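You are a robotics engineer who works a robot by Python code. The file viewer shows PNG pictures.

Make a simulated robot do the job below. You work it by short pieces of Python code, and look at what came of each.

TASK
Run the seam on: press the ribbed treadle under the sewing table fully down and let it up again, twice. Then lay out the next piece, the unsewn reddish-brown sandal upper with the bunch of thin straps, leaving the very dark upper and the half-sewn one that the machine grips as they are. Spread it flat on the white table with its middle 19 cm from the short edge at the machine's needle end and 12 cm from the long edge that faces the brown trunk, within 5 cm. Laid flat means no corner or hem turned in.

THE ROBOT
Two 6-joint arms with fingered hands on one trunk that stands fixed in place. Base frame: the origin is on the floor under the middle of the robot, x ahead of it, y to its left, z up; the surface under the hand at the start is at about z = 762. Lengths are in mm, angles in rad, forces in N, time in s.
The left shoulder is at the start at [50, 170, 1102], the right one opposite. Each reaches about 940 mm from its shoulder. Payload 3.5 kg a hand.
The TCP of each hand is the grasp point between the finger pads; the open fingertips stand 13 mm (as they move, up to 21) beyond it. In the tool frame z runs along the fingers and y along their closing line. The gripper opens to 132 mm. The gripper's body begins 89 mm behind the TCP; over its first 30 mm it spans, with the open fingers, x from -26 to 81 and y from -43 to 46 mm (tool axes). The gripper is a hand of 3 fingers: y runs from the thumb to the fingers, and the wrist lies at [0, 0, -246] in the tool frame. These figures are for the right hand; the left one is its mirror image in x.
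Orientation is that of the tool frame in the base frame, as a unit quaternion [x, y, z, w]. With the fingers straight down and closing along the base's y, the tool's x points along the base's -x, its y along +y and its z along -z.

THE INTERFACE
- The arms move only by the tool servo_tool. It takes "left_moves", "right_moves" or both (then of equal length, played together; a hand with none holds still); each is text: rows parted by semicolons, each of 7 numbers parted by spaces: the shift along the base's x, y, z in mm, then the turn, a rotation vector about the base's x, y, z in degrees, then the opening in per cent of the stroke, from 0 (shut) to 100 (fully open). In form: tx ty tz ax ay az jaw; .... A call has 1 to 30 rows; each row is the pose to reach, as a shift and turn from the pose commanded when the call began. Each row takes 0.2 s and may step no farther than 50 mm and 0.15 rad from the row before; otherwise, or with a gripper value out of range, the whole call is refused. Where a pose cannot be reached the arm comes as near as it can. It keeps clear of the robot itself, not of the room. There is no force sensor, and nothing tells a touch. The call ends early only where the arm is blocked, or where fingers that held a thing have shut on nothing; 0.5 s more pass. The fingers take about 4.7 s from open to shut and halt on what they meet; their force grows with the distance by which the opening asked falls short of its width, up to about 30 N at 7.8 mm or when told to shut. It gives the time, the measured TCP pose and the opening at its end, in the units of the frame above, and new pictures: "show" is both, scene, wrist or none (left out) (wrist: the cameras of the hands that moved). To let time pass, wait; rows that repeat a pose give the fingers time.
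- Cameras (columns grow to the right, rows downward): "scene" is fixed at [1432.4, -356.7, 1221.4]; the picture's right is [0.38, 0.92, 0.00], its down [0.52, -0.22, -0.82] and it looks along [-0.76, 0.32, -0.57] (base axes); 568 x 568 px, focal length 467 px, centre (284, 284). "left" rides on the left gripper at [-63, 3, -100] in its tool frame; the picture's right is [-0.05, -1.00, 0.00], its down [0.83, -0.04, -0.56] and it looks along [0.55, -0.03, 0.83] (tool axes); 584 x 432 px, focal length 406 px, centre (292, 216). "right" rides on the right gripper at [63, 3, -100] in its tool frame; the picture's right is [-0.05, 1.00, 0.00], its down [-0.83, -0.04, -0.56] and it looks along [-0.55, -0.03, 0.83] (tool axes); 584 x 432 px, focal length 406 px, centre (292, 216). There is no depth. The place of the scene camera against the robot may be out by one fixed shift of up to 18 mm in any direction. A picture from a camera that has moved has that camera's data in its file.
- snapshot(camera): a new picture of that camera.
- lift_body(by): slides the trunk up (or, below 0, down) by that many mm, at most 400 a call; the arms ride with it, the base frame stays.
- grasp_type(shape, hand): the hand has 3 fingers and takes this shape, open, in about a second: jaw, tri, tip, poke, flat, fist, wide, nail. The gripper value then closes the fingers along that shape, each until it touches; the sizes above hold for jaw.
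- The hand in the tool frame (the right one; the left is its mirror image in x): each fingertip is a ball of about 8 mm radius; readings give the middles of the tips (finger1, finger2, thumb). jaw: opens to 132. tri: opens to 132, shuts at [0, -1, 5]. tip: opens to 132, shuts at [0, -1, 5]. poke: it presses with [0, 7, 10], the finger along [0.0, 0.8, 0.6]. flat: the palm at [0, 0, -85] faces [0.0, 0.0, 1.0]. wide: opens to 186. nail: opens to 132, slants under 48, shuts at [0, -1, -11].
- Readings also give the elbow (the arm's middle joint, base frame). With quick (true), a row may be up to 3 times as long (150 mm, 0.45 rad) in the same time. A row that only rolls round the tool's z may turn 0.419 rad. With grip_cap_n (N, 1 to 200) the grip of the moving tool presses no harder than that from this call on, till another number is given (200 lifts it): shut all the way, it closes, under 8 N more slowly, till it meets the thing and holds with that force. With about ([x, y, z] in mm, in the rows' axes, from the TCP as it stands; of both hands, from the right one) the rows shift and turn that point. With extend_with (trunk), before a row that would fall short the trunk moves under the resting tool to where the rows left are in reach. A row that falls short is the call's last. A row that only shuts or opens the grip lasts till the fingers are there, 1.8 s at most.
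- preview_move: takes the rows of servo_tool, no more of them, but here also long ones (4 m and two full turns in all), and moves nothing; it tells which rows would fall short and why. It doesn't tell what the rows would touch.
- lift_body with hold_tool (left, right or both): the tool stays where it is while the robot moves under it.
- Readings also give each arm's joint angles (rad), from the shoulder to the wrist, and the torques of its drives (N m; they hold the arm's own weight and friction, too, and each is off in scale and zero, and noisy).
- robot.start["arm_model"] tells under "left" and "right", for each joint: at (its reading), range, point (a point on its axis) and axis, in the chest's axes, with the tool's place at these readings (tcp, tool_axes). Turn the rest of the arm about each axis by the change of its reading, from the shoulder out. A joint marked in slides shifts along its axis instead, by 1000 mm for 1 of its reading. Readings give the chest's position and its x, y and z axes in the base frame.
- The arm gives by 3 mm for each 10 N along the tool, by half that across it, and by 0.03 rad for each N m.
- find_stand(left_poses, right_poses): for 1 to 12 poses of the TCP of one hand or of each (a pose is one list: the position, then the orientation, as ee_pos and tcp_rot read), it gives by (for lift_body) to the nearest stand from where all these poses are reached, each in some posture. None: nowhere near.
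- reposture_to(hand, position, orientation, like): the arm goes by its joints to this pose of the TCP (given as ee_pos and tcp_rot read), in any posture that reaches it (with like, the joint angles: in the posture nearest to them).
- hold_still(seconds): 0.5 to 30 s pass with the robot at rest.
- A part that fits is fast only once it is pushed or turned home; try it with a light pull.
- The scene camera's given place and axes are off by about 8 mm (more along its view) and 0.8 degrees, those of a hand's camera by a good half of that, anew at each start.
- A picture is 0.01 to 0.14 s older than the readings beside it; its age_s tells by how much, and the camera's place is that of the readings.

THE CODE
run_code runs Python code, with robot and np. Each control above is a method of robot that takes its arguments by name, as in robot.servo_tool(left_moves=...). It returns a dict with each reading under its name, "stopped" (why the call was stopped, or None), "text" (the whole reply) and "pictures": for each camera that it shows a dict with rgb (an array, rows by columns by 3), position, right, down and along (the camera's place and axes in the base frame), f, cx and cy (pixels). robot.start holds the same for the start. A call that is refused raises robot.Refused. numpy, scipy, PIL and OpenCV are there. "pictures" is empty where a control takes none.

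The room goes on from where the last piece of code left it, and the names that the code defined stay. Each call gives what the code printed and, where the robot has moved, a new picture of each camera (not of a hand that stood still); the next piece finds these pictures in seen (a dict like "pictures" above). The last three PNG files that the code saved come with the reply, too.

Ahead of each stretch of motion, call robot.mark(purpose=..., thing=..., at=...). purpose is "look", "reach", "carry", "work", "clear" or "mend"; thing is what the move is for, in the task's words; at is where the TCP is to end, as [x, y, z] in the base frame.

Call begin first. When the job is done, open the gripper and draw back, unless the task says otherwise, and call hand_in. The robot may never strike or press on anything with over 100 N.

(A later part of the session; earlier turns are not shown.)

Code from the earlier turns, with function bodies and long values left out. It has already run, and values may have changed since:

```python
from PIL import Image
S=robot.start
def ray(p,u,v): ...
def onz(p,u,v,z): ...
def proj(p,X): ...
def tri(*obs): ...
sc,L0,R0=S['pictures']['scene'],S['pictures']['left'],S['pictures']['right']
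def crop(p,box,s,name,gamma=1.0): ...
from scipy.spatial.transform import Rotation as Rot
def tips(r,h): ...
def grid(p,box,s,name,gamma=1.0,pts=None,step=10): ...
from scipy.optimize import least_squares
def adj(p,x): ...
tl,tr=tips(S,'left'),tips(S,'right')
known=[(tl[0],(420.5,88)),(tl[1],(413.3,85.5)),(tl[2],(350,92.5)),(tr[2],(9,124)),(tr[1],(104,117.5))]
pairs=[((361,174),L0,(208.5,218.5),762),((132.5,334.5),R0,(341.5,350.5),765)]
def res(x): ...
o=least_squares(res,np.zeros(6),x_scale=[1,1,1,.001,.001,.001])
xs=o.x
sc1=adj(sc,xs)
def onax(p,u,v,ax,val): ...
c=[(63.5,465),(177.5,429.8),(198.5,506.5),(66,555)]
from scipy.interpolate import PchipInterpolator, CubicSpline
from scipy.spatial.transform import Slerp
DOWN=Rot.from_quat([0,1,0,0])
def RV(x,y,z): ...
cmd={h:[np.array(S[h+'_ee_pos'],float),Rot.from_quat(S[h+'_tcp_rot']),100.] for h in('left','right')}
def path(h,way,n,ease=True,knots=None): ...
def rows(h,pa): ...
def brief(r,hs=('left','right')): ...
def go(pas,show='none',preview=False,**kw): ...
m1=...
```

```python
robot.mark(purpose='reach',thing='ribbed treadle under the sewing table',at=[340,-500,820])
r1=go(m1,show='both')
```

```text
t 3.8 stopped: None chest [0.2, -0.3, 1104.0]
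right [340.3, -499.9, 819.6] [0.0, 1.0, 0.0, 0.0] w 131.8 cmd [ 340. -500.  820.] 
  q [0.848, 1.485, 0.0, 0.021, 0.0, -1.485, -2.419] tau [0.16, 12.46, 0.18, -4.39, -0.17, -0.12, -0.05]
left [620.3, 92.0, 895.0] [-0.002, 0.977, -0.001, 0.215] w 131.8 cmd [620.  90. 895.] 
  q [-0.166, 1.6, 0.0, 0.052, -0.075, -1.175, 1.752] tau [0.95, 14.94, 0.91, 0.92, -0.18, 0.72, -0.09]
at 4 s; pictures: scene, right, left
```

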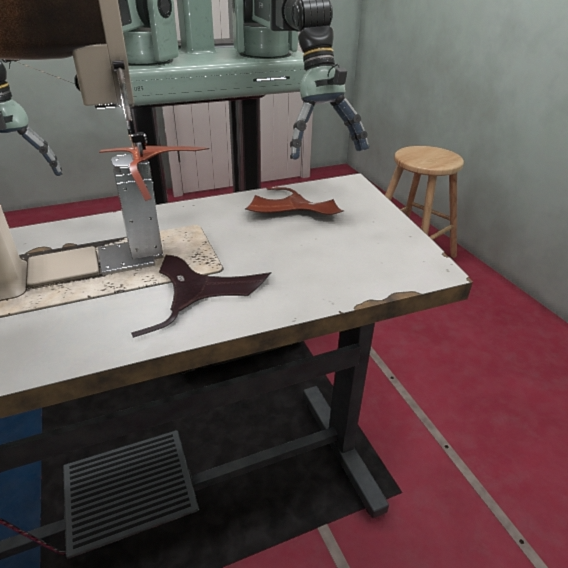

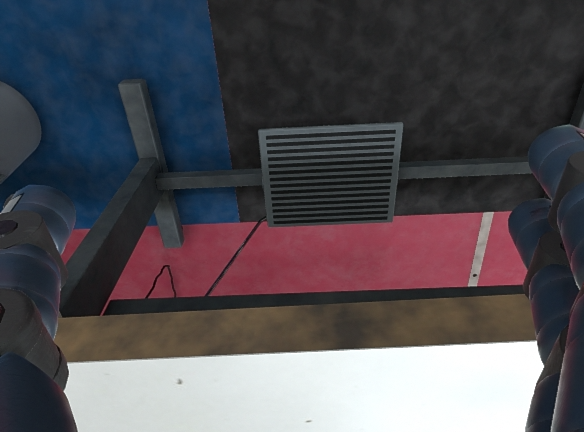

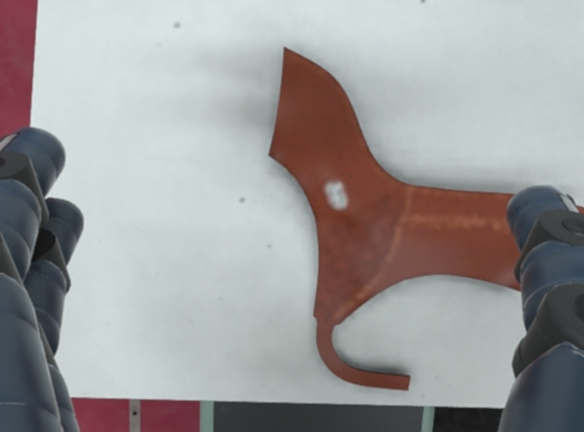

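```python
R1,L1,S1=seen['right'],seen['left'],adj(seen['scene'],xs)
grid(R1,(190,105,450,300),5,'c1.png',0.6)
cr=[(258.5,129.5),(403,122.5),(393.5,221),(267,226.5)]
for a,b in zip(c,cr): print(tri((sc1,*a),(R1,*b)))
print('edge',onz(R1,70,362,762),onz(R1,535,341,762), onax(R1,300,305,0,470))
print('bar',[onz(R1,210,171,z) for z in (50,65,80)],[onz(R1,210,187,z) for z in (50,65,80)])
print('bin',onz(R1,40,130,0),onz(R1,120,84,40))
for n,a,b in [('corner',(208.5,218.5),None),('speck',(370,93.5),(242,200)),('speck2',(384.5,126.5),(269,246)),('strapend',(466,211),(410,376)),('pt',(403.5,67),(269,154)),('logo',(442.5,93.5),(336,194)),('neck',(409,172),(314,317))]:
    if b: print(n,tri((L0,*a),(L1,*b)))
print('tip',tri((L1,284.5,46.5),(sc1,344,211)),'pt',tri((L1,269,154),(sc1,333.5,199)),'strap',tri((L1,410,383),(sc1,267,189)))
print(tri((L0,562,162.5),(sc1,255.3,195.2)))
grid(S1,(270,0,400,170),6,'c2.png',0.7,proj(S1,tips(r1,'left')))
```

```text
(array([ 579.3, -578.6,  152.1]), [0.39180831150270073, 0.3918083115031238])
(array([ 579.5, -292. ,  152.4]), [0.7348941171945784, 0.7348941171946327])
(array([ 813.5, -291.3,  154.5]), [0.5123037987654717, 0.5123037987654128])
(array([ 813.5, -580.1,  154.6]), [1.4309934731678746, 1.4309934731677032])
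edge [ 483.2 -642.4  762. ] [ 478.2 -363.   762. ] [ 470.  -500.1  734.4]
bar [array([ 717.6, -715.8,   50. ]), array([ 710., -712.,   65.]), array([ 702.4, -708.1,   80. ])] [array([ 761.3, -723. ,   50. ]), array([ 753. , -719.1,   65. ]), array([ 744.6, -715.1,   80. ])]
bin [  612.9 -1115.7     0. ] [ 505.6 -876.4   40. ]
speck (array([604.3, 118.6, 764.1]), [0.020832793150604326, 0.020832793150548094])
speck2 (array([576.1, 101.1, 764.7]), [0.29199810428789846, 0.29199810428797124])
strapend (array([498. ,   8.3, 775.2]), [0.5378803426886875, 0.5378803426887291])
pt (array([633.3, 102.2, 791.3]), [0.28562349293178996, 0.2856234929318309])
logo (array([612.4,  63.6, 781.8]), [0.05103430448897942, 0.05103430448900206])
neck (array([532. ,  70.2, 765.9]), [0.4388069062073924, 0.4388069062072976])
tip (array([688.9,  96.9, 789.2]), [0.33086708506889084, 0.330867085068892]) pt (array([633. , 102.3, 790.5]), [0.07150472584156387, 0.07150472584155866]) strap (array([490.6,   5.8, 769.6]), [0.07409592558691445, 0.0740959255869245])
(array([563.3, -48.6, 794.3]), [0.9641946747674757, 0.9641946747676261])
at 4 s; pictures: c1.png, c2.png
```

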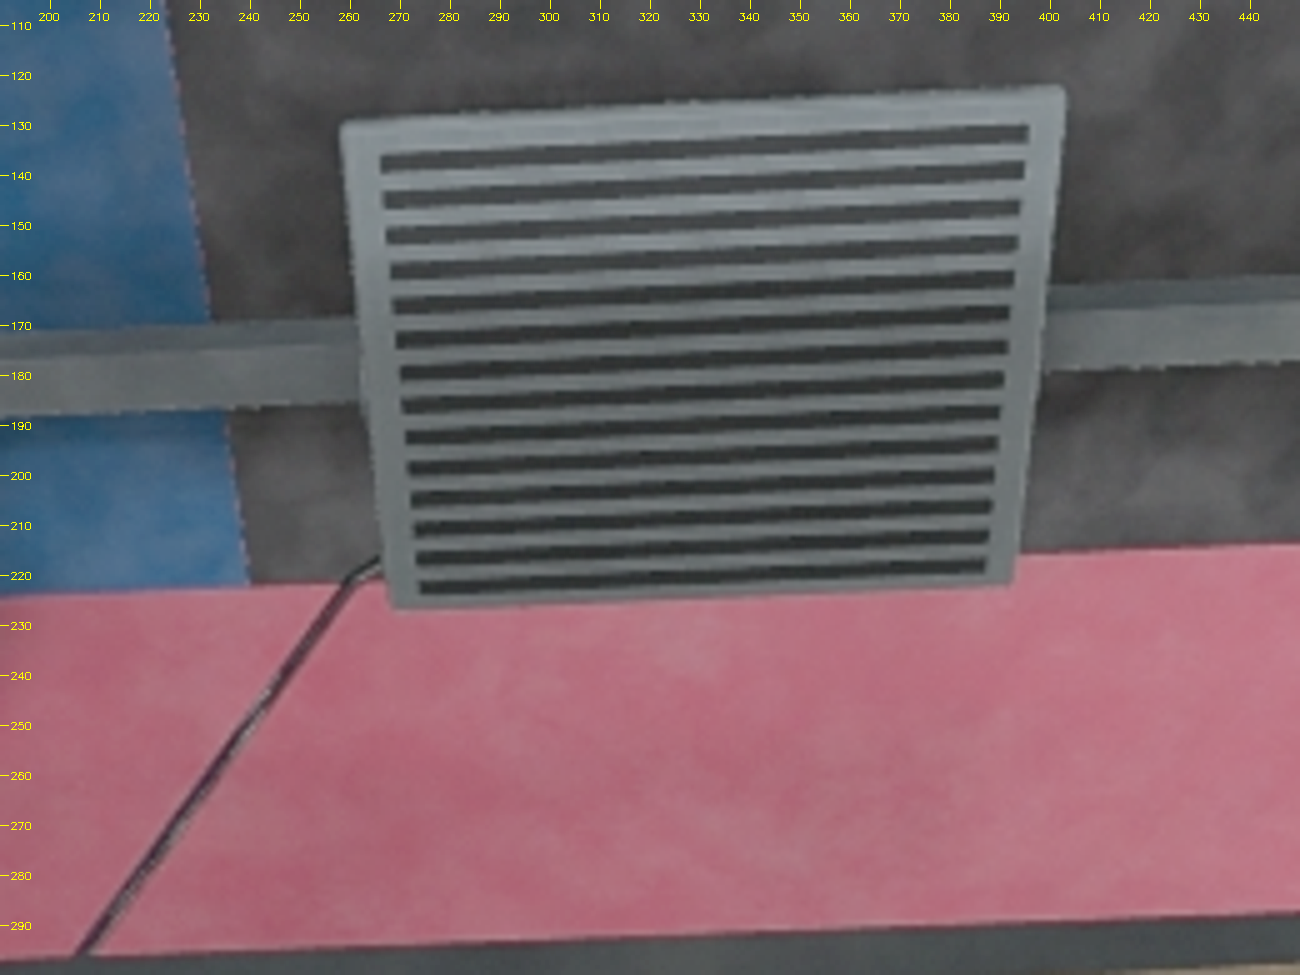

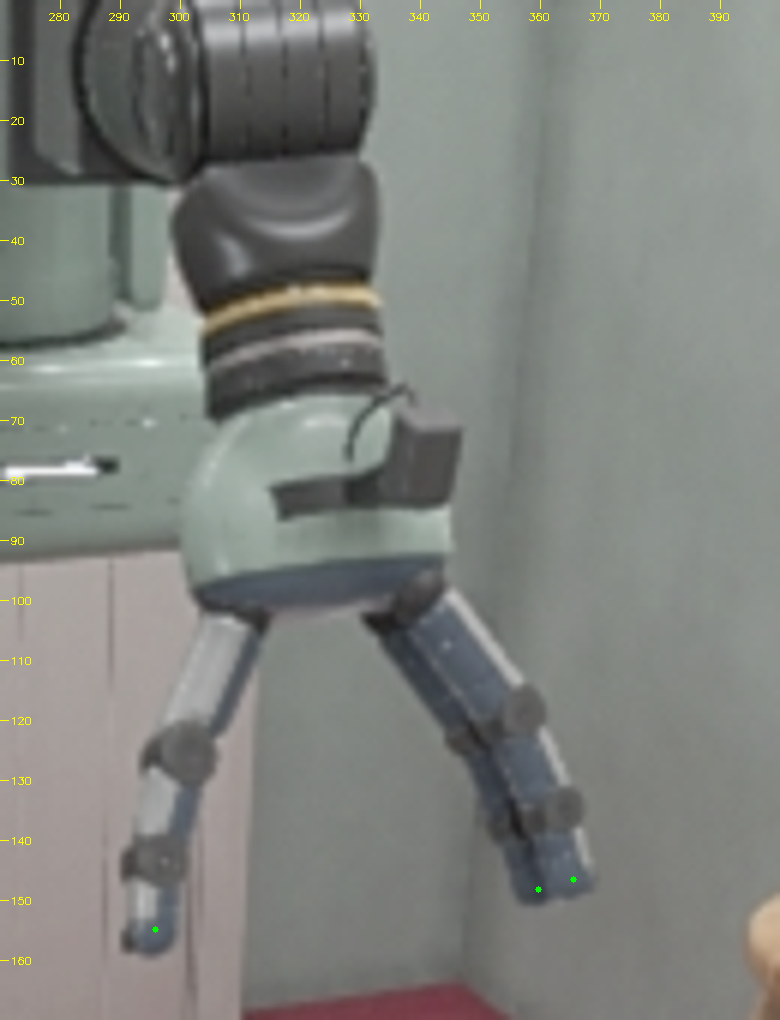

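```python
robot.mark(purpose='reach',thing='ribbed treadle under the sewing table',at=[340,-500,420])
r2=robot.lift_body(by=-400,hold_tool='left')
print(r2['text'])
```

```text
clock: 10.2
left_ee_pos: [620.1, 92.3, 895.4]
left_tcp_rot: [-0.001, 0.977, -0.001, 0.215]
left_width: 131.8
left_shape: jaw
left_fingertips: [[-11.7, 74.5, 5.2], [11.9, 74.4, 5.5], [0.2, -74.6, 3.2]]
left_joint angles: [-0.164, 2.293, 0.0, 0.211, -0.072, -1.866, 1.702]
left_joint torques: [0.76, 15.58, 0.94, 14.82, -0.18, 0.61, -0.07]
left_elbow: [444.7, 106.1, 1051.0]
right_ee_pos: [339.7, -498.7, 420.5]
right_tcp_rot: [0.0, 1.0, 0.0, 0.0]
right_width: 131.8
right_shape: jaw
right_fingertips: [[12.5, 73.3, 5.7], [-11.5, 74.2, 4.9], [-0.2, -75.3, 3.5]]
right_joint angles: [0.848, 1.492, 0.0, 0.019, 0.0, -1.492, -2.419]
right_joint torques: [-0.06, 12.37, 0.04, -3.94, -0.3, -0.13, -0.08]
right_elbow: [277.0, -425.6, 670.1]
trunk travel left (down, up): [-187.0, 523.0]
chest position: [-0.2, 0.2, 701.9]
chest axes: [[1.0, 0.0, 0.0], [0.0, 1.0, 0.0002], [0.0, -0.0002, 1.0]]
at 10 s; pictures: scene, right
```

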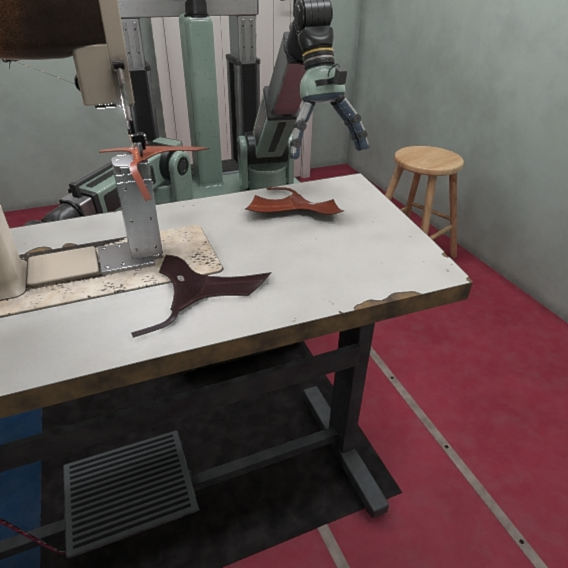

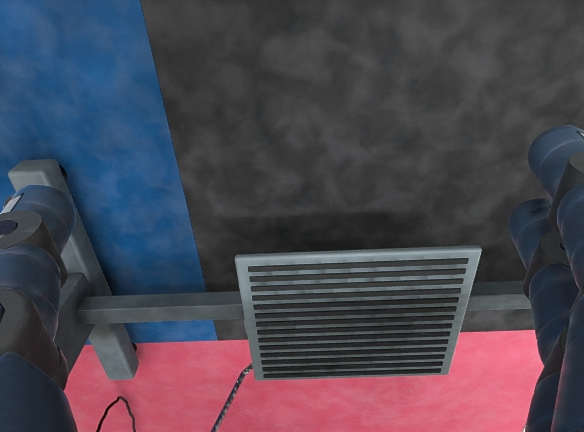

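```python
cmd['right'][0]=np.array([340,-499.5,420.])
R2=seen['right']
grid(R2,(190,230,530,420),4,'c1.png',0.55)
grid(R2,(220,280,290,400),9,'c2.png',0.5)
c2=[(235,258.5),(482,249.5),(448,374.5),(255.5,380)]
for a,b,d in zip(c,cr,c2): print(tri((sc1,*a),(R1,*b),(R2,*d)),tri((R1,*b),(R2,*d)))
print('bar',tri((R1,158,177),(R2,80,309)),tri((R1,160,190),(R2,85,324)),tri((R1,162,172),(R2,88,296)))
grid(seen['scene'],(170,455,220,505),16,'c3.png',0.5)
```

```text
(array([ 579.6, -578.5,  152.6]), [0.41736244973549463, 0.5695823378493667, 0.3730902360227713]) (array([ 578.2, -578. ,  154.9]), [0.02801219559106466, 0.02801219559130406])
(array([ 580.1, -292.3,  153.4]), [0.9677242484411157, 1.0673888117057169, 0.9362324302649949]) (array([ 577.9, -294.3,  157.3]), [0.3305945583068531, 0.33059455830687534])
(array([ 813.9, -292.3,  154.7]), [1.5849423143883379, 0.6944117131276588, 2.1866324309469727]) (array([ 813.8, -293.2,  154.9]), [1.4126882195140487, 1.4126882195142163])
(array([ 813.5, -579.5,  154.3]), [0.819131873824384, 2.0532160649844697, 1.2500500096081757]) (array([ 815.3, -580.2,  152.6]), [1.5866149487268524, 1.5866149487268606])
bar (array([ 694.1, -819.5,  113. ]), [0.8795233028426448, 0.8795233028423353]) (array([ 728.7, -824.6,  110.2]), [1.59157018343194, 1.5915701834320393]) (array([ 694.5, -818.2,   87.4]), [1.63424047005511, 1.6342404700552113])
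at 10 s; pictures: c1.png, c2.png, c3.png
```

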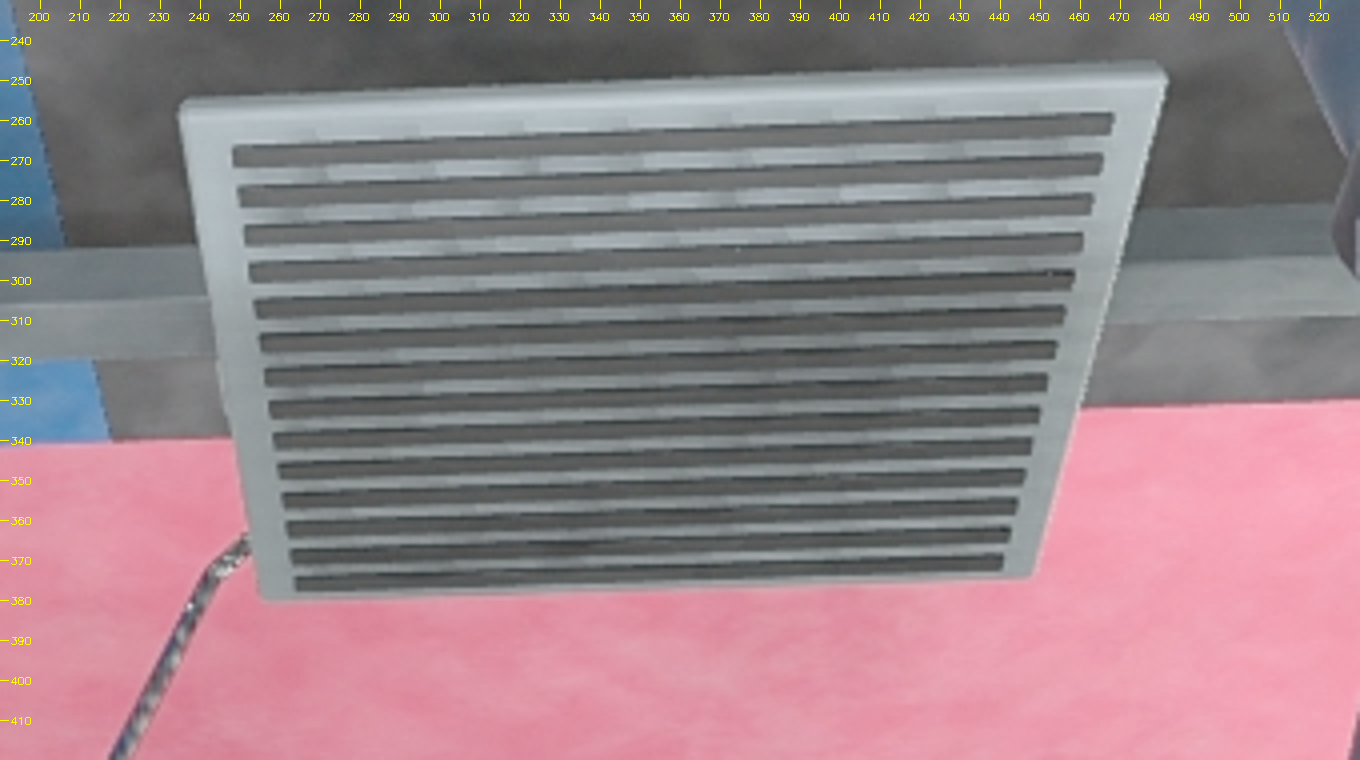

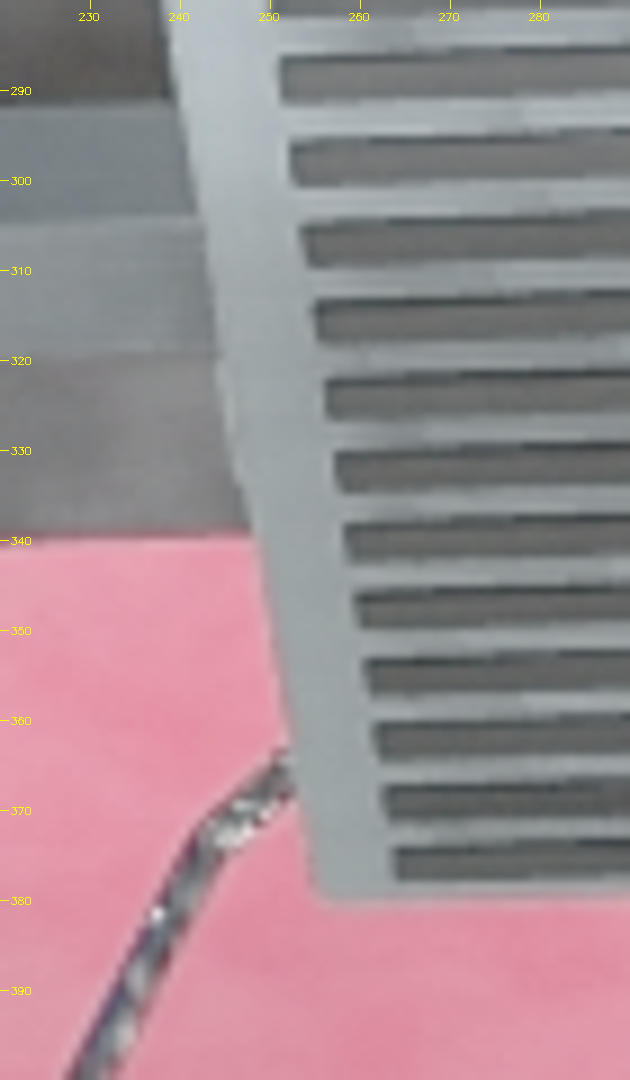

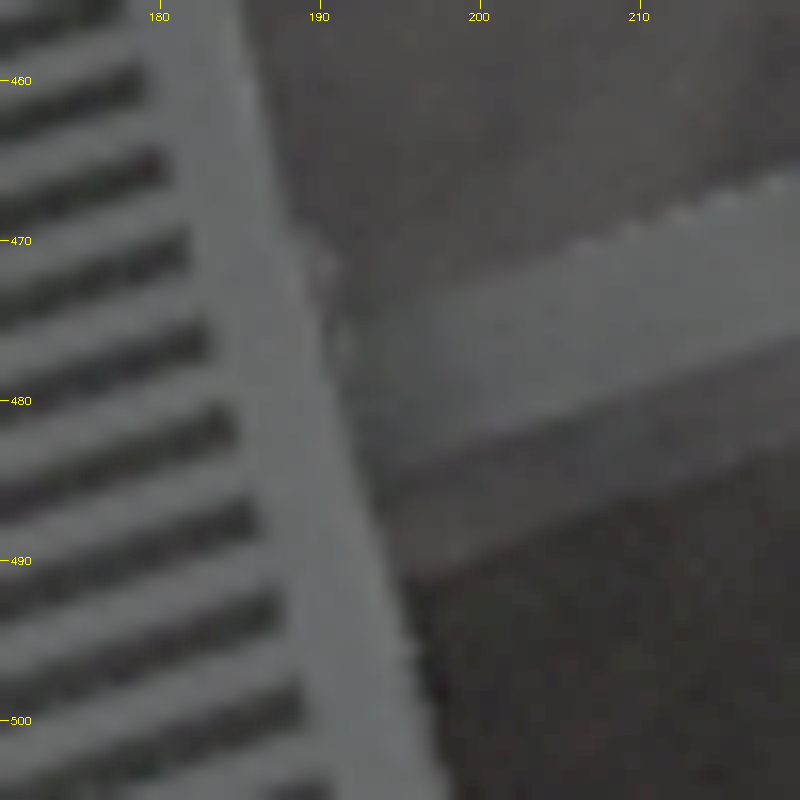

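```python
def xz(*obs):
    A=[];b=[]
    for p,u,v in obs:
        o,d=ray(p,u,v);n=np.array([-d[2],d[0]]);n/=np.linalg.norm(n);A.append(n);b.append(n@o[[0,2]])
    return np.linalg.lstsq(np.array(A),np.array(b),rcond=None)[0]
print('upper bar bottom',xz((R1,300,292),(sc1,40,460)),'top',xz((R1,300,292),(sc1,40,434)))
print('pivot',onax(sc1,190.5,473,1,-288))
robot.mark(purpose='reach',thing='ribbed treadle under the sewing table',at=[340,-500,420])
r=robot.grasp_type(shape='fist',hand='right');print(r['text'])
```

```text
upper bar bottom [767.  418.7] top [734.2 452.2]
pivot [ 717.6 -288.   148.9]
clock: 11.8
left_ee_pos: [620.1, 92.3, 894.8]
left_tcp_rot: [-0.001, 0.977, -0.001, 0.215]
left_width: 131.8
left_shape: jaw
left_fingertips: [[-11.7, 74.5, 5.2], [11.9, 74.4, 5.5], [0.2, -74.6, 3.2]]
left_joint angles: [-0.164, 2.293, 0.0, 0.209, -0.072, -1.864, 1.702]
left_joint torques: [0.85, 15.42, 0.96, 15.02, -0.18, 0.68, -0.1]
left_elbow: [444.7, 106.1, 1051.0]
right_ee_pos: [339.4, -498.8, 420.3]
right_tcp_rot: [0.0, 1.0, 0.0, 0.0]
right_width: 0.0
right_shape: fist
right_fingertips: [[12.1, -33.2, -75.7], [-12.0, -34.1, -75.1], [0.7, 4.6, -4.5]]
right_joint angles: [0.85, 1.492, 0.0, 0.019, 0.0, -1.492, -2.419]
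right_joint torques: [-0.36, 11.96, 0.06, -4.08, -0.22, -0.03, -0.04]
right_elbow: [277.0, -425.6, 670.1]
trunk travel left (down, up): [-187.0, 523.0]
chest position: [-0.2, 0.2, 701.9]
chest axes: [[1.0, 0.0, 0.0], [0.0, 1.0, 0.0002], [0.0, -0.0002, 1.0]]
at 12 s; pictures: scene, right
```

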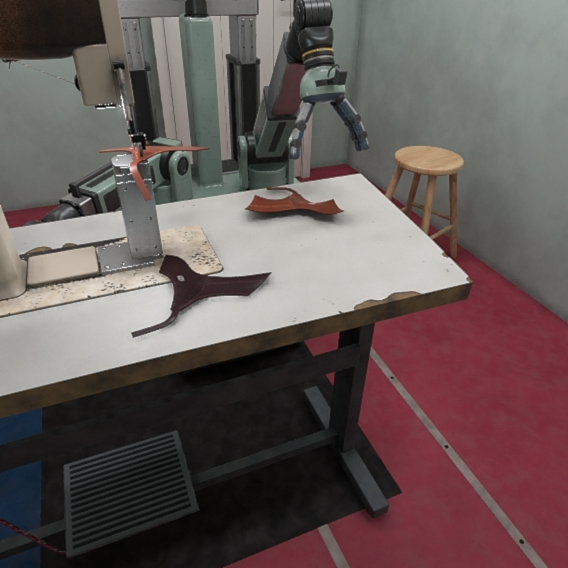

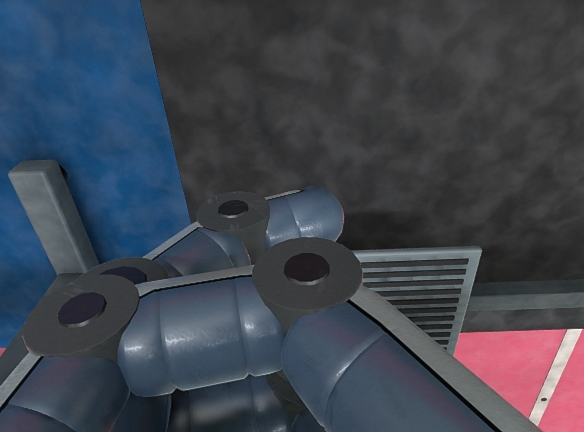

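```python
yaw=-12
Rp=RV(0,0,yaw)*RV(0,-40,0)*RV(0,0,75)
thumb=np.array([0.7,4.6,-4.5])
hover=np.array([790,-328,154+8+14])-Rp.apply(thumb)
print(hover)
robot.mark(purpose='reach',thing='ribbed treadle under the sewing table',at=hover.tolist())
r=robot.lift_body(by=-55,hold_tool='left');brief(r)
cmd['right'][0]=np.array(r['right_ee_pos']);cmd['right'][2]=0
m={'right':path('right',[((600,-402,285),Slerp([0,1],Rot.concatenate([DOWN,Rp]))(0.6),0),(hover,Rp,0)],16)}
pr=go(m,preview=True)
if 'every row is in reach' in pr['text'] and r['stopped'] is None:
    r3=go(m,show='both');print(r3['right_fingertips'],tips(r3,'right'))
```

```text
[ 790.  -329.9  182.2]
t 13.4 stopped: None chest [0.3, 0.0, 648.7]
left [619.9, 91.8, 895.4] [-0.001, 0.977, -0.001, 0.215] w 131.8 cmd [620.  90. 895.] 
  q [-0.166, 2.353, 0.0, 0.246, -0.073, -1.923, 1.698] tau [0.72, 14.63, 0.98, 15.95, -0.15, 0.75, -0.07]
right [339.1, -500.0, 364.2] [0.0, 1.0, 0.0, 0.0] w 0.0 cmd [ 340.  -499.5  420. ] 
  q [0.85, 1.484, 0.0, 0.021, 0.0, -1.485, -2.421] tau [0.01, 12.0, -0.16, -3.73, -0.17, 0.11, 0.04]
right max step 47.6 0.22
right hand would fall short: row 7, 8, 9, 10, 11, 12, 13, 14, 15, 16 (row 7: joint 5 at its end (1 is at the shoulder); short by 25.0 mm and 0.14 rad; no clear posture reaches the last pose from here; with extend_with the robot looks for a place from which the rows are in reach)
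right fingertips at the last pose, as now bent (base frame): [[867.0, -343.0, 144.0], [857.0, -364.0, 140.0], [797.0, -330.0, 170.0]]
at 13 s; pictures: scene, right
```

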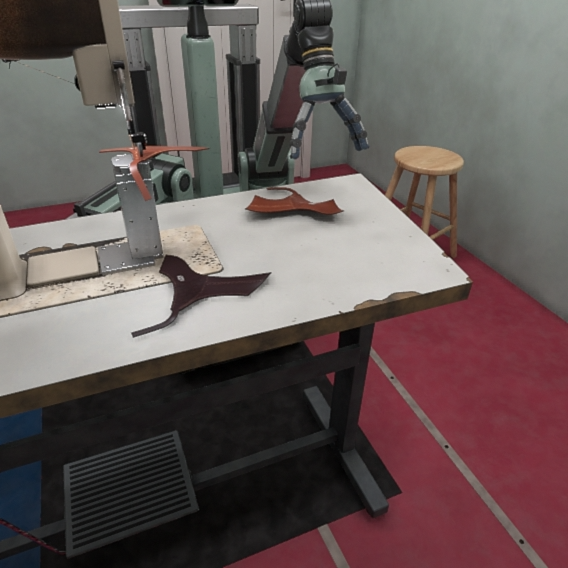

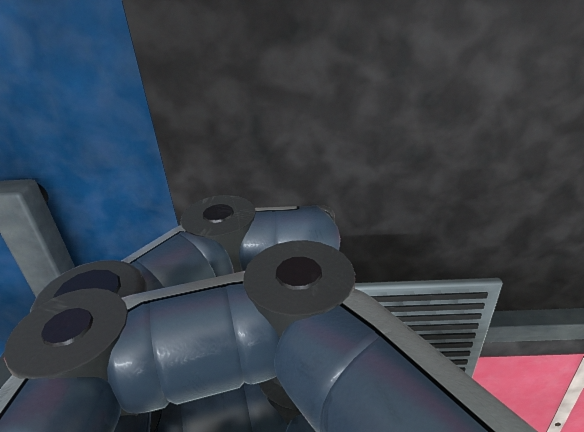

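```python
Rp=RV(0,0,yaw)*RV(0,-40,0)*RV(0,0,75)*DOWN
print(Rp.as_matrix().T.round(2).tolist())
hover=np.array([790,-328,154+8+14])-Rp.apply(thumb)
cmd['right'][0]=np.array([339.5,-499.7,364.7])
m={'right':path('right',[((600,-402,285),Slerp([0,1],Rot.concatenate([DOWN,Rp]))(0.55),0),(hover,Rp,0)],16)}
pr=go(m,preview=True)
if 'every row is in reach' in pr['text']:
    robot.mark(purpose='reach',thing='ribbed treadle under the sewing table',at=hover.tolist())
    r3=go(m,show='both');print(r3['right_fingertips'],tips(r3,'right'))
```

```text
[[-0.39, -0.9, -0.17], [-0.67, 0.41, -0.62], [0.63, -0.13, -0.77]]
right max step 44.0 0.107
every row is in reach
right fingertips at the last pose, as now bent (base frame): [[764.0, -343.0, 254.0], [773.0, -322.0, 258.0], [786.0, -327.0, 183.0]]
t 17.1 stopped: None chest [0.4, 0.0, 648.6]
right [796.9, -329.7, 176.2] [-0.491, 0.801, -0.236, 0.247] w 0.0 cmd [ 796.2 -329.8  175.5] 
  q [0.211, 1.131, 0.0, 0.248, -0.002, -0.431, -2.88] tau [-0.63, 16.45, 0.19, -14.69, -0.11, 0.99, -0.16]
[[12.7, -33.2, -79.0], [-11.0, -33.4, -79.4], [0.1, 2.8, -13.3]] [[ 764.5 -343.9  255.3]
 [ 773.8 -322.6  259.6]
 [ 786.6 -326.8  184.6]]
at 17 s; pictures: scene, right
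```

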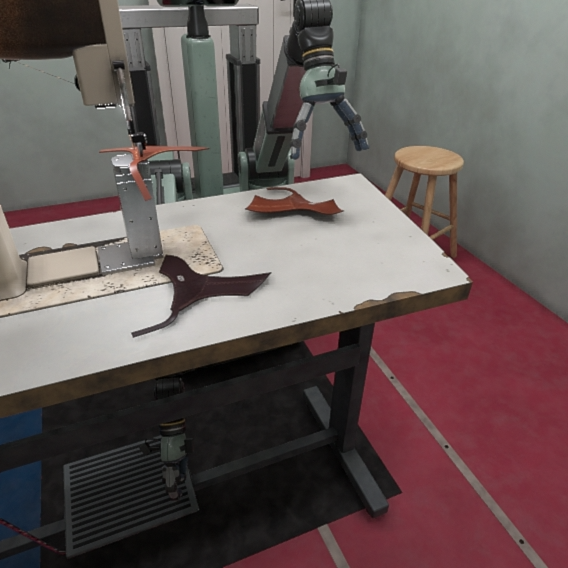

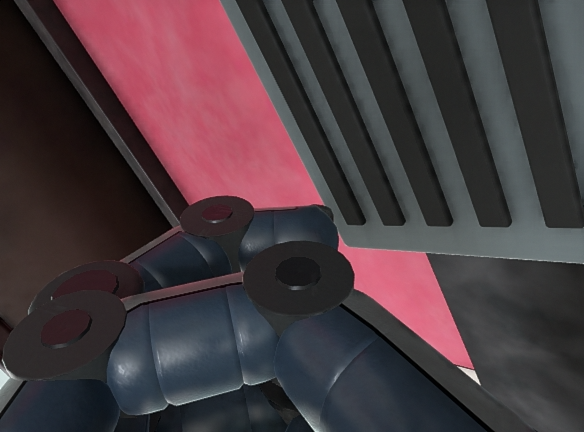

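```python
R3=seen['right'];S3=seen['scene']
grid(R3,(320,170,584,280),5,'c1.png',0.6)
grid(S3,(50,360,215,568),5,'c2.png',0.5,proj(sc1,tips(r3,'right')))
# rib ends seen in R2 (left end, +y side)
for u,v in [(440.7,370.3),(442.7,363.3),(444.2,356),(446.2,349),(448,341.3),(468.3,260.7)]: print(onz(R2,u,v,156))
for z in (150,156,160): print(z,[onz(R3,u,v,z) for u,v in [(355,224),(393,225),(438,226),(495,227),(566,228)]],onz(R3,347,247,z-2))
```

```text
[ 802.  -307.3  156. ]
[ 785.9 -306.9  156. ]
[ 769.5 -307.3  156. ]
[ 754.3 -306.9  156. ]
[ 738.1 -307.   156. ]
[ 595.1 -306.4  156. ]
150 [array([ 804. , -302.3,  150. ]), array([ 787.6, -302.1,  150. ]), array([ 771.4, -301.9,  150. ]), array([ 754.7, -301.8,  150. ]), array([ 738.1, -301.7,  150. ])] [ 816.4 -289.2  148. ]
156 [array([ 797.6, -306.9,  156. ]), array([ 782.2, -306.6,  156. ]), array([ 767.1, -306.5,  156. ]), array([ 751.5, -306.3,  156. ]), array([ 736. , -306.3,  156. ])] [ 809.2 -294.5  154. ]
160 [array([ 793.2, -309.9,  160. ]), array([ 778.6, -309.7,  160. ]), array([ 764.2, -309.5,  160. ]), array([ 749.3, -309.4,  160. ]), array([ 734.6, -309.4,  160. ])] [ 804.5 -298.   158. ]
at 17 s; pictures: c1.png, c2.png
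```

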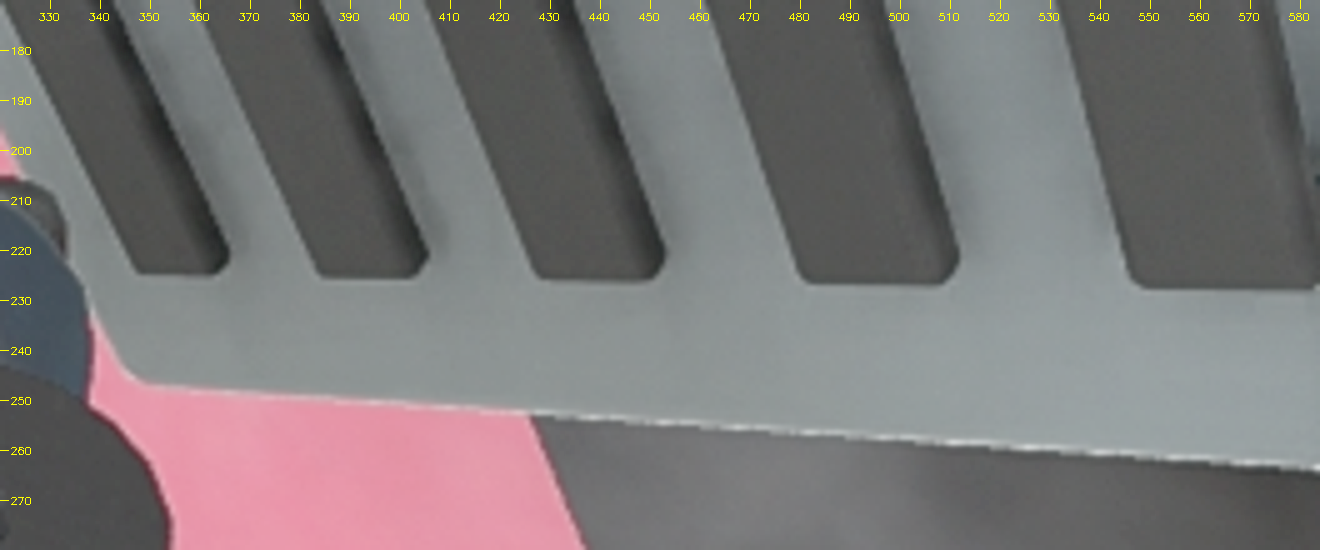

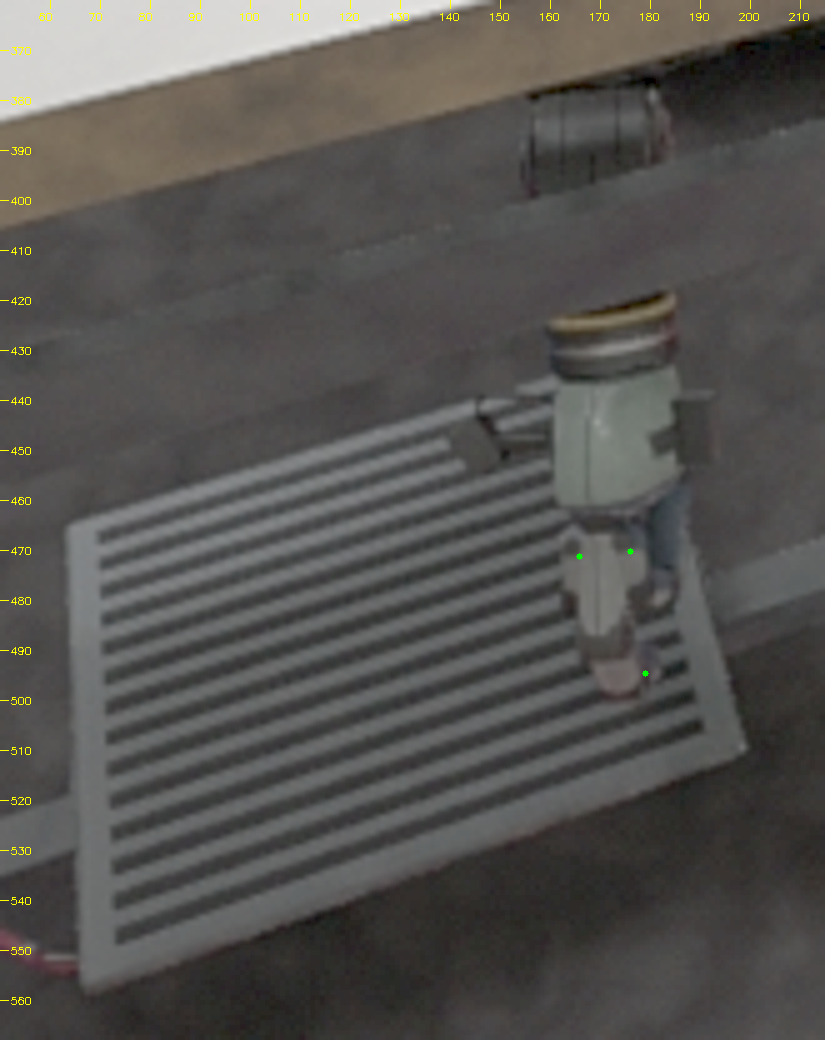

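```python
robot.mark(purpose='work',thing='ribbed treadle: first press down',at=(hover+[0,0,-28]).tolist())
r4=go({'right':path('right',[(hover+[0,0,-28],Rp,0)],4)},show='both');print(r4['right_fingertips'],tips(r4,'right')[2])
grid(r4['pictures']['scene'],(50,360,215,568),5,'c2.png',0.5)
```

```text
t 18.5 stopped: None chest [0.2, 0.1, 648.7]
right [796.5, -329.6, 148.4] [-0.491, 0.801, -0.237, 0.248] w 0.0 cmd [ 796.2 -329.8  147.5] 
  q [0.209, 1.094, 0.0, 0.26, -0.002, -0.394, -2.88] tau [-0.31, 14.23, -0.1, -11.62, -0.26, -0.06, 0.01]
[[12.7, -33.2, -79.0], [-11.8, -33.4, -79.9], [0.1, 2.8, -13.3]] [ 786.2 -326.7  156.8]
at 19 s; pictures: scene, right, c2.png
```

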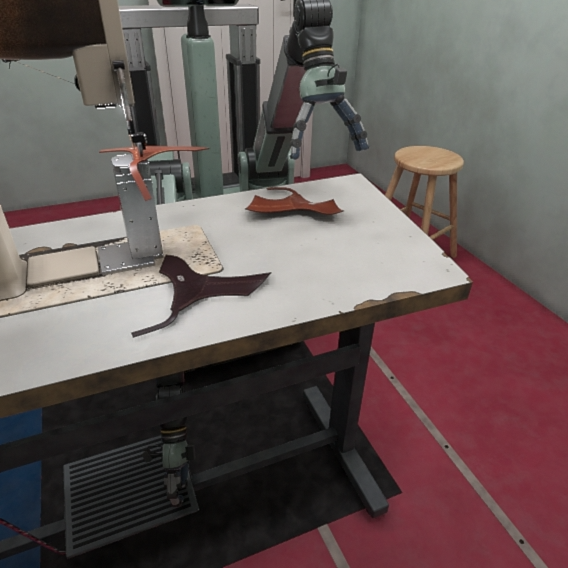

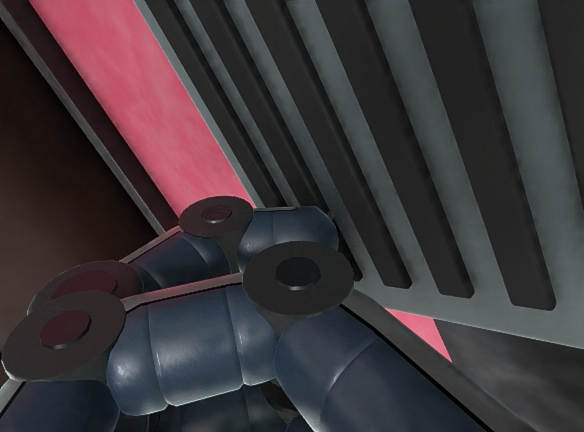

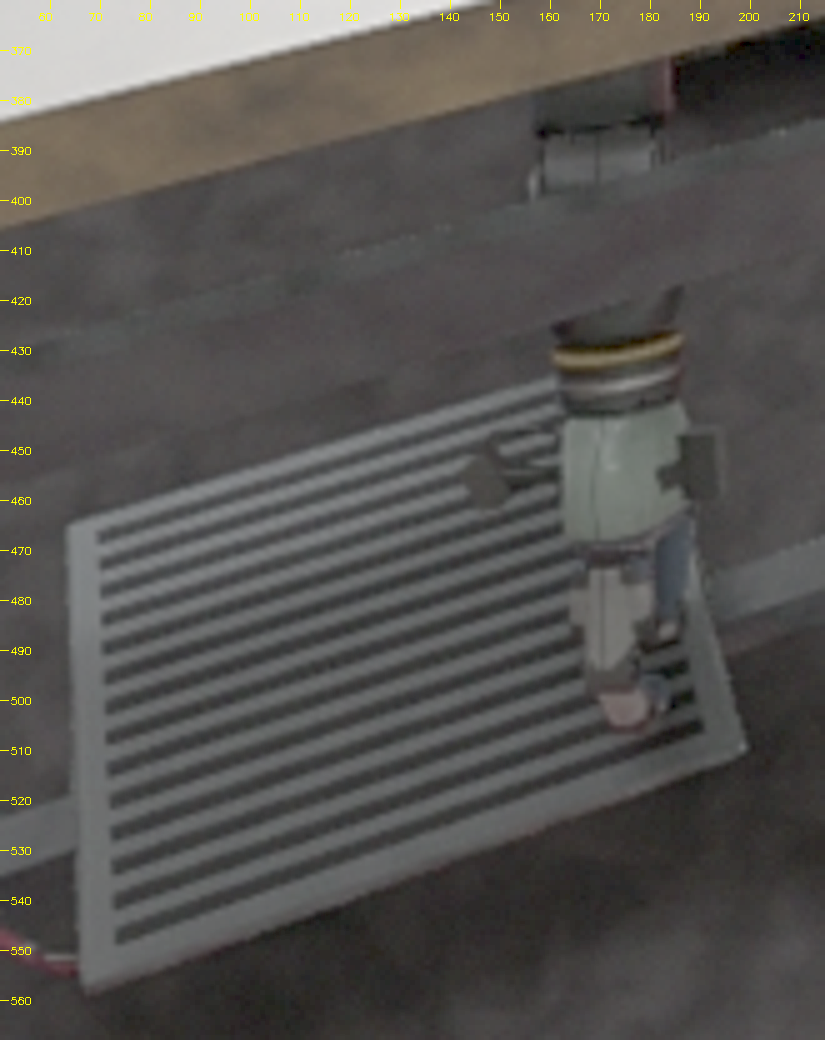

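```python
R4=r4['pictures']['right']
print([onz(R4,u,v,154) for u,v in [(395,287),(455,296),(531,309)]],[onz(R3,u,v,154) for u,v in [(438,226),(495,227),(566,228)]])
robot.mark(purpose='work',thing='ribbed treadle: first press down',at=(hover+[0,0,-34]).tolist())
r5=go({'right':path('right',[(hover+[0,0,-34],Rp,0)],2)},show='both');print(r5['right_fingertips'],tips(r5,'right')[2])
grid(r5['pictures']['scene'],(50,360,215,568),5,'c2.png',0.5)
```

```text
[array([ 768.8, -305.1,  154. ]), array([ 752.6, -305.1,  154. ]), array([ 737. , -304.6,  154. ])] [array([ 768.6, -304.9,  154. ]), array([ 752.5, -304.8,  154. ]), array([ 736.7, -304.8,  154. ])]
t 19.6 stopped: None chest [-0.1, 0.2, 648.7]
right [795.2, -329.1, 148.6] [-0.491, 0.801, -0.237, 0.248] w 0.0 cmd [ 796.2 -329.8  141.5] 
  q [0.209, 1.093, 0.0, 0.26, -0.003, -0.393, -2.878] tau [0.16, 8.15, 0.62, -2.58, -0.17, -1.33, -0.05]
[[11.8, -32.4, -79.9], [-12.5, -32.8, -80.2], [-0.7, 4.4, -8.7]] [ 787.1 -325.5  152.6]
at 20 s; pictures: scene, c2.png
```

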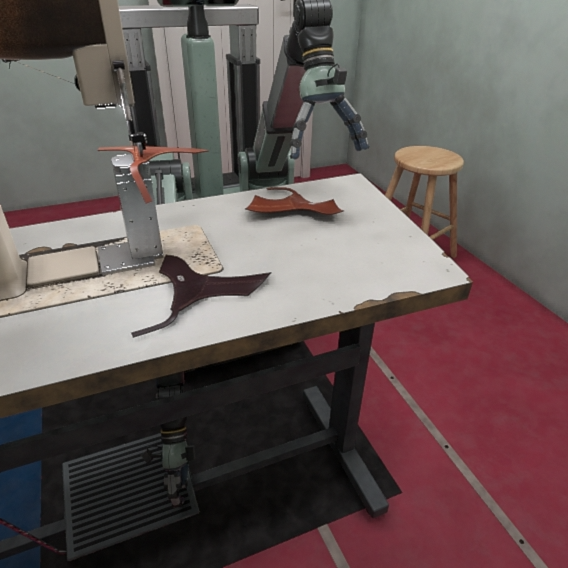

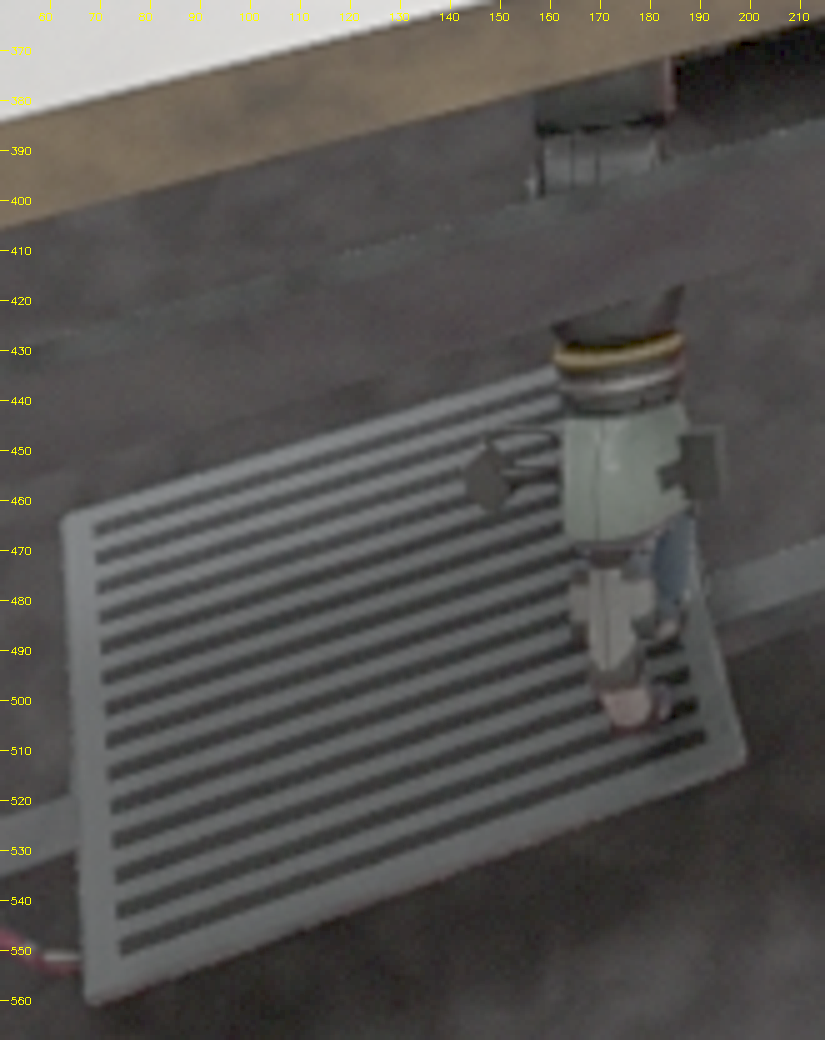

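```python
from scipy.ndimage import map_coordinates, gaussian_filter
gx,gy=np.meshgrid(np.arange(575,818,1.5),np.arange(-583,-430,4.))
G=np.c_[gx.ravel(),gy.ravel(),np.full(gx.size,154.)];H=np.array([711,0,138.])
def samp(p,a):
    X=H+RV(0,a,0).apply(G-H);uv=proj(sc1,X);g=p['rgb'].mean(2)
    v=map_coordinates(g,[uv[:,1]-.5,uv[:,0]-.5],order=1,mode='nearest');return (v-v.mean())/v.std()
ref=samp(sc,0)
def tilt(p):
    A=np.arange(-3,25,0.1);cc=[(samp(p,a)*ref).mean() for a in A];i=int(np.argmax(cc));return round(A[i],1),round(cc[i],2)
print(tilt(S3),tilt(r4['pictures']['scene']),tilt(r5['pictures']['scene']),tilt(seen['scene']))
Image.fromarray(r5['pictures']['right']['rgb']).save('c1.png')
def side(ps,box,s,name,gamma=1.):
    a=np.hstack([np.array(Image.fromarray(p['rgb']).crop(box).resize(((box[2]-box[0])*s,(box[3]-box[1])*s),Image.BICUBIC)) for p in ps])
    Image.fromarray(((a/255.)**gamma*255).astype(np.uint8)).save(name)
side([sc,r5['pictures']['scene'],seen['scene']],(90,80,220,220),4,'c2.png')
```

```text
(np.float64(0.0), np.float64(1.0)) (np.float64(0.0), np.float64(1.0)) (np.float64(4.3), np.float64(0.97)) (np.float64(4.9), np.float64(0.97))
at 20 s; pictures: c1.png, c2.png
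```

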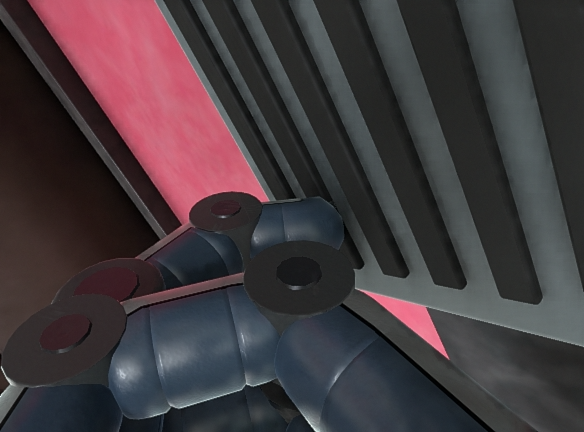

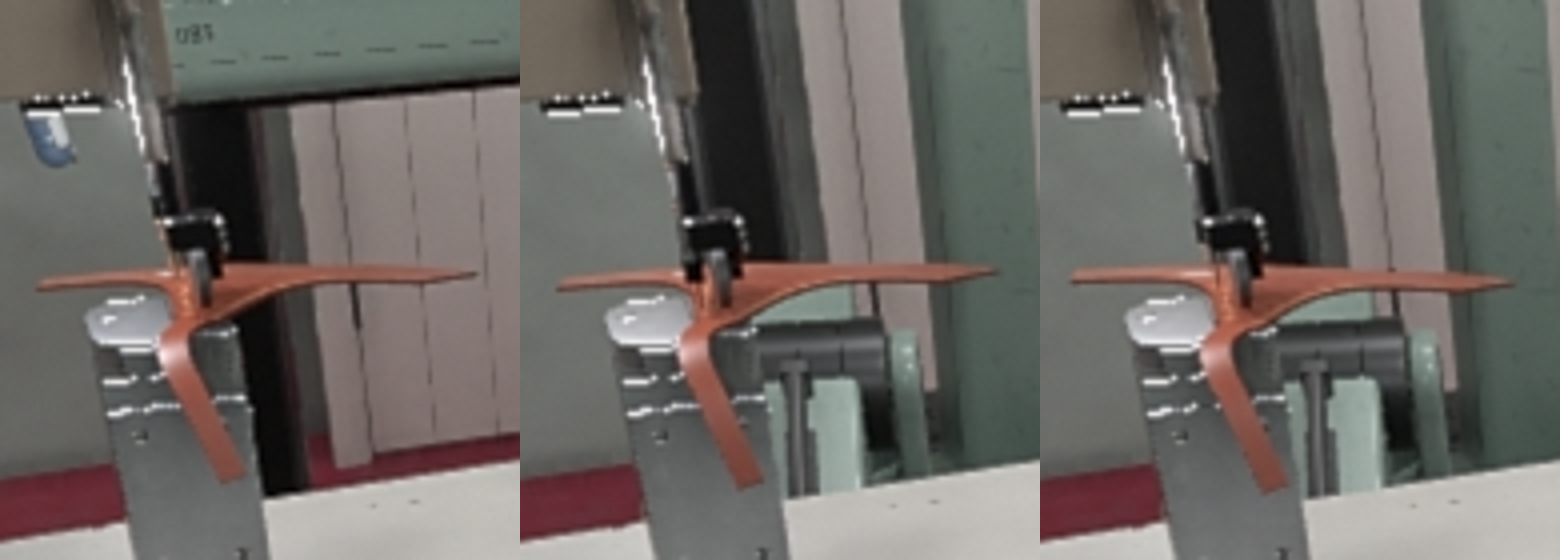

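```python
def tilt(p):
    A=np.arange(-2,30,1.);cc=[(samp(p,a)*ref).mean() for a in A];a0=A[int(np.argmax(cc))]
    A=a0+np.arange(-.6,.61,.1);cc=[(samp(p,a)*ref).mean() for a in A];i=int(np.argmax(cc));return round(float(A[i]),1),round(float(cc[i]),2)
log=[];d=34;last=4.9;full=False
for step in (8,6,5,5,5,5):
    d+=step
    robot.mark(purpose='work',thing='ribbed treadle: first press fully down',at=(hover+[0,0,-d]).tolist())
    r=go({'right':path('right',[(hover+[0,0,-d],Rp,0)],1)},show='scene');t=tilt(r['pictures']['scene']);log.append(r)
    print('d',d,'tilt',t,'thumb',r['right_fingertips'][2],tips(r,'right')[2])
    if t[0]-last<0.13*step: full=True;break
    if r['stopped'] or r['right_joint torques'][1]<-22 or r['right_ee_pos'][2]-cmd['right'][0][2]>17: break
    last=t[0]
print('full',full)
if full:
    robot.mark(purpose='work',thing='ribbed treadle: let it up',at=(hover+[0,0,-12]).tolist())
    r6=go({'right':path('right',[(hover+[0,0,-12],Rp,0)],4)},show='both');print(tilt(r6['pictures']['scene']),r6['right_fingertips'])
    side([sc,log[-1]['pictures']['scene'],r6['pictures']['scene']],(90,80,220,220),4,'c2.png')
grid(log[-1]['pictures']['scene'],(50,360,215,568),4,'c1.png',0.5)
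```

```text
t 21.9 stopped: None chest [-0.2, 0.3, 648.8]
right [797.5, -328.8, 141.5] [-0.491, 0.8, -0.238, 0.249] w 0.0 cmd [ 796.2 -329.8  133.5] 
  q [0.211, 1.086, 0.0, 0.265, -0.003, -0.384, -2.88] tau [0.09, 1.18, 0.14, -5.01, -0.27, -3.23, 0.01]
d 42 tilt (9.7, 0.92) thumb [-0.5, 6.1, -9.3] [ 787.7 -324.6  144.9]
t 23.1 stopped: None chest [-0.5, -0.3, 649.1]
right [797.5, -329.1, 138.7] [-0.491, 0.8, -0.238, 0.249] w 0.0 cmd [ 796.2 -329.8  127.5] 
  q [0.209, 1.079, 0.0, 0.267, -0.003, -0.377, -2.878] tau [0.0, -0.43, -0.17, -2.25, -0.17, -3.6, 0.04]
d 48 tilt (13.7, 0.87) thumb [-0.5, 6.1, -9.3] [ 787.7 -324.9  142.1]
t 24.5 stopped: None chest [-0.7, -0.2, 649.2]
right [798.4, -330.3, 137.2] [-0.491, 0.8, -0.239, 0.25] w 0.0 cmd [ 796.2 -329.8  122.5] 
  q [0.209, 1.077, 0.0, 0.267, -0.005, -0.374, -2.876] tau [-0.99, -5.61, -0.25, 2.13, -0.18, -5.1, -0.02]
d 53 tilt (13.9, 0.87) thumb [1.1, 4.8, -8.6] [ 789.3 -328.2  140.6]
full True
t 26.4 stopped: None chest [0.3, -0.6, 649.4]
right [796.2, -328.9, 163.9] [-0.491, 0.801, -0.235, 0.248] w 0.0 cmd [ 796.2 -329.8  163.5] 
  q [0.209, 1.115, 0.0, 0.253, -0.002, -0.415, -2.878] tau [-0.47, 17.61, 0.0, -14.91, -0.09, 1.03, -0.15]
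(-0.0, 1.0) [[12.7, -32.3, -80.0], [-12.2, -31.5, -82.4], [0.1, 2.9, -9.1]]
at 26 s; pictures: scene, right, c2.png, c1.png
```

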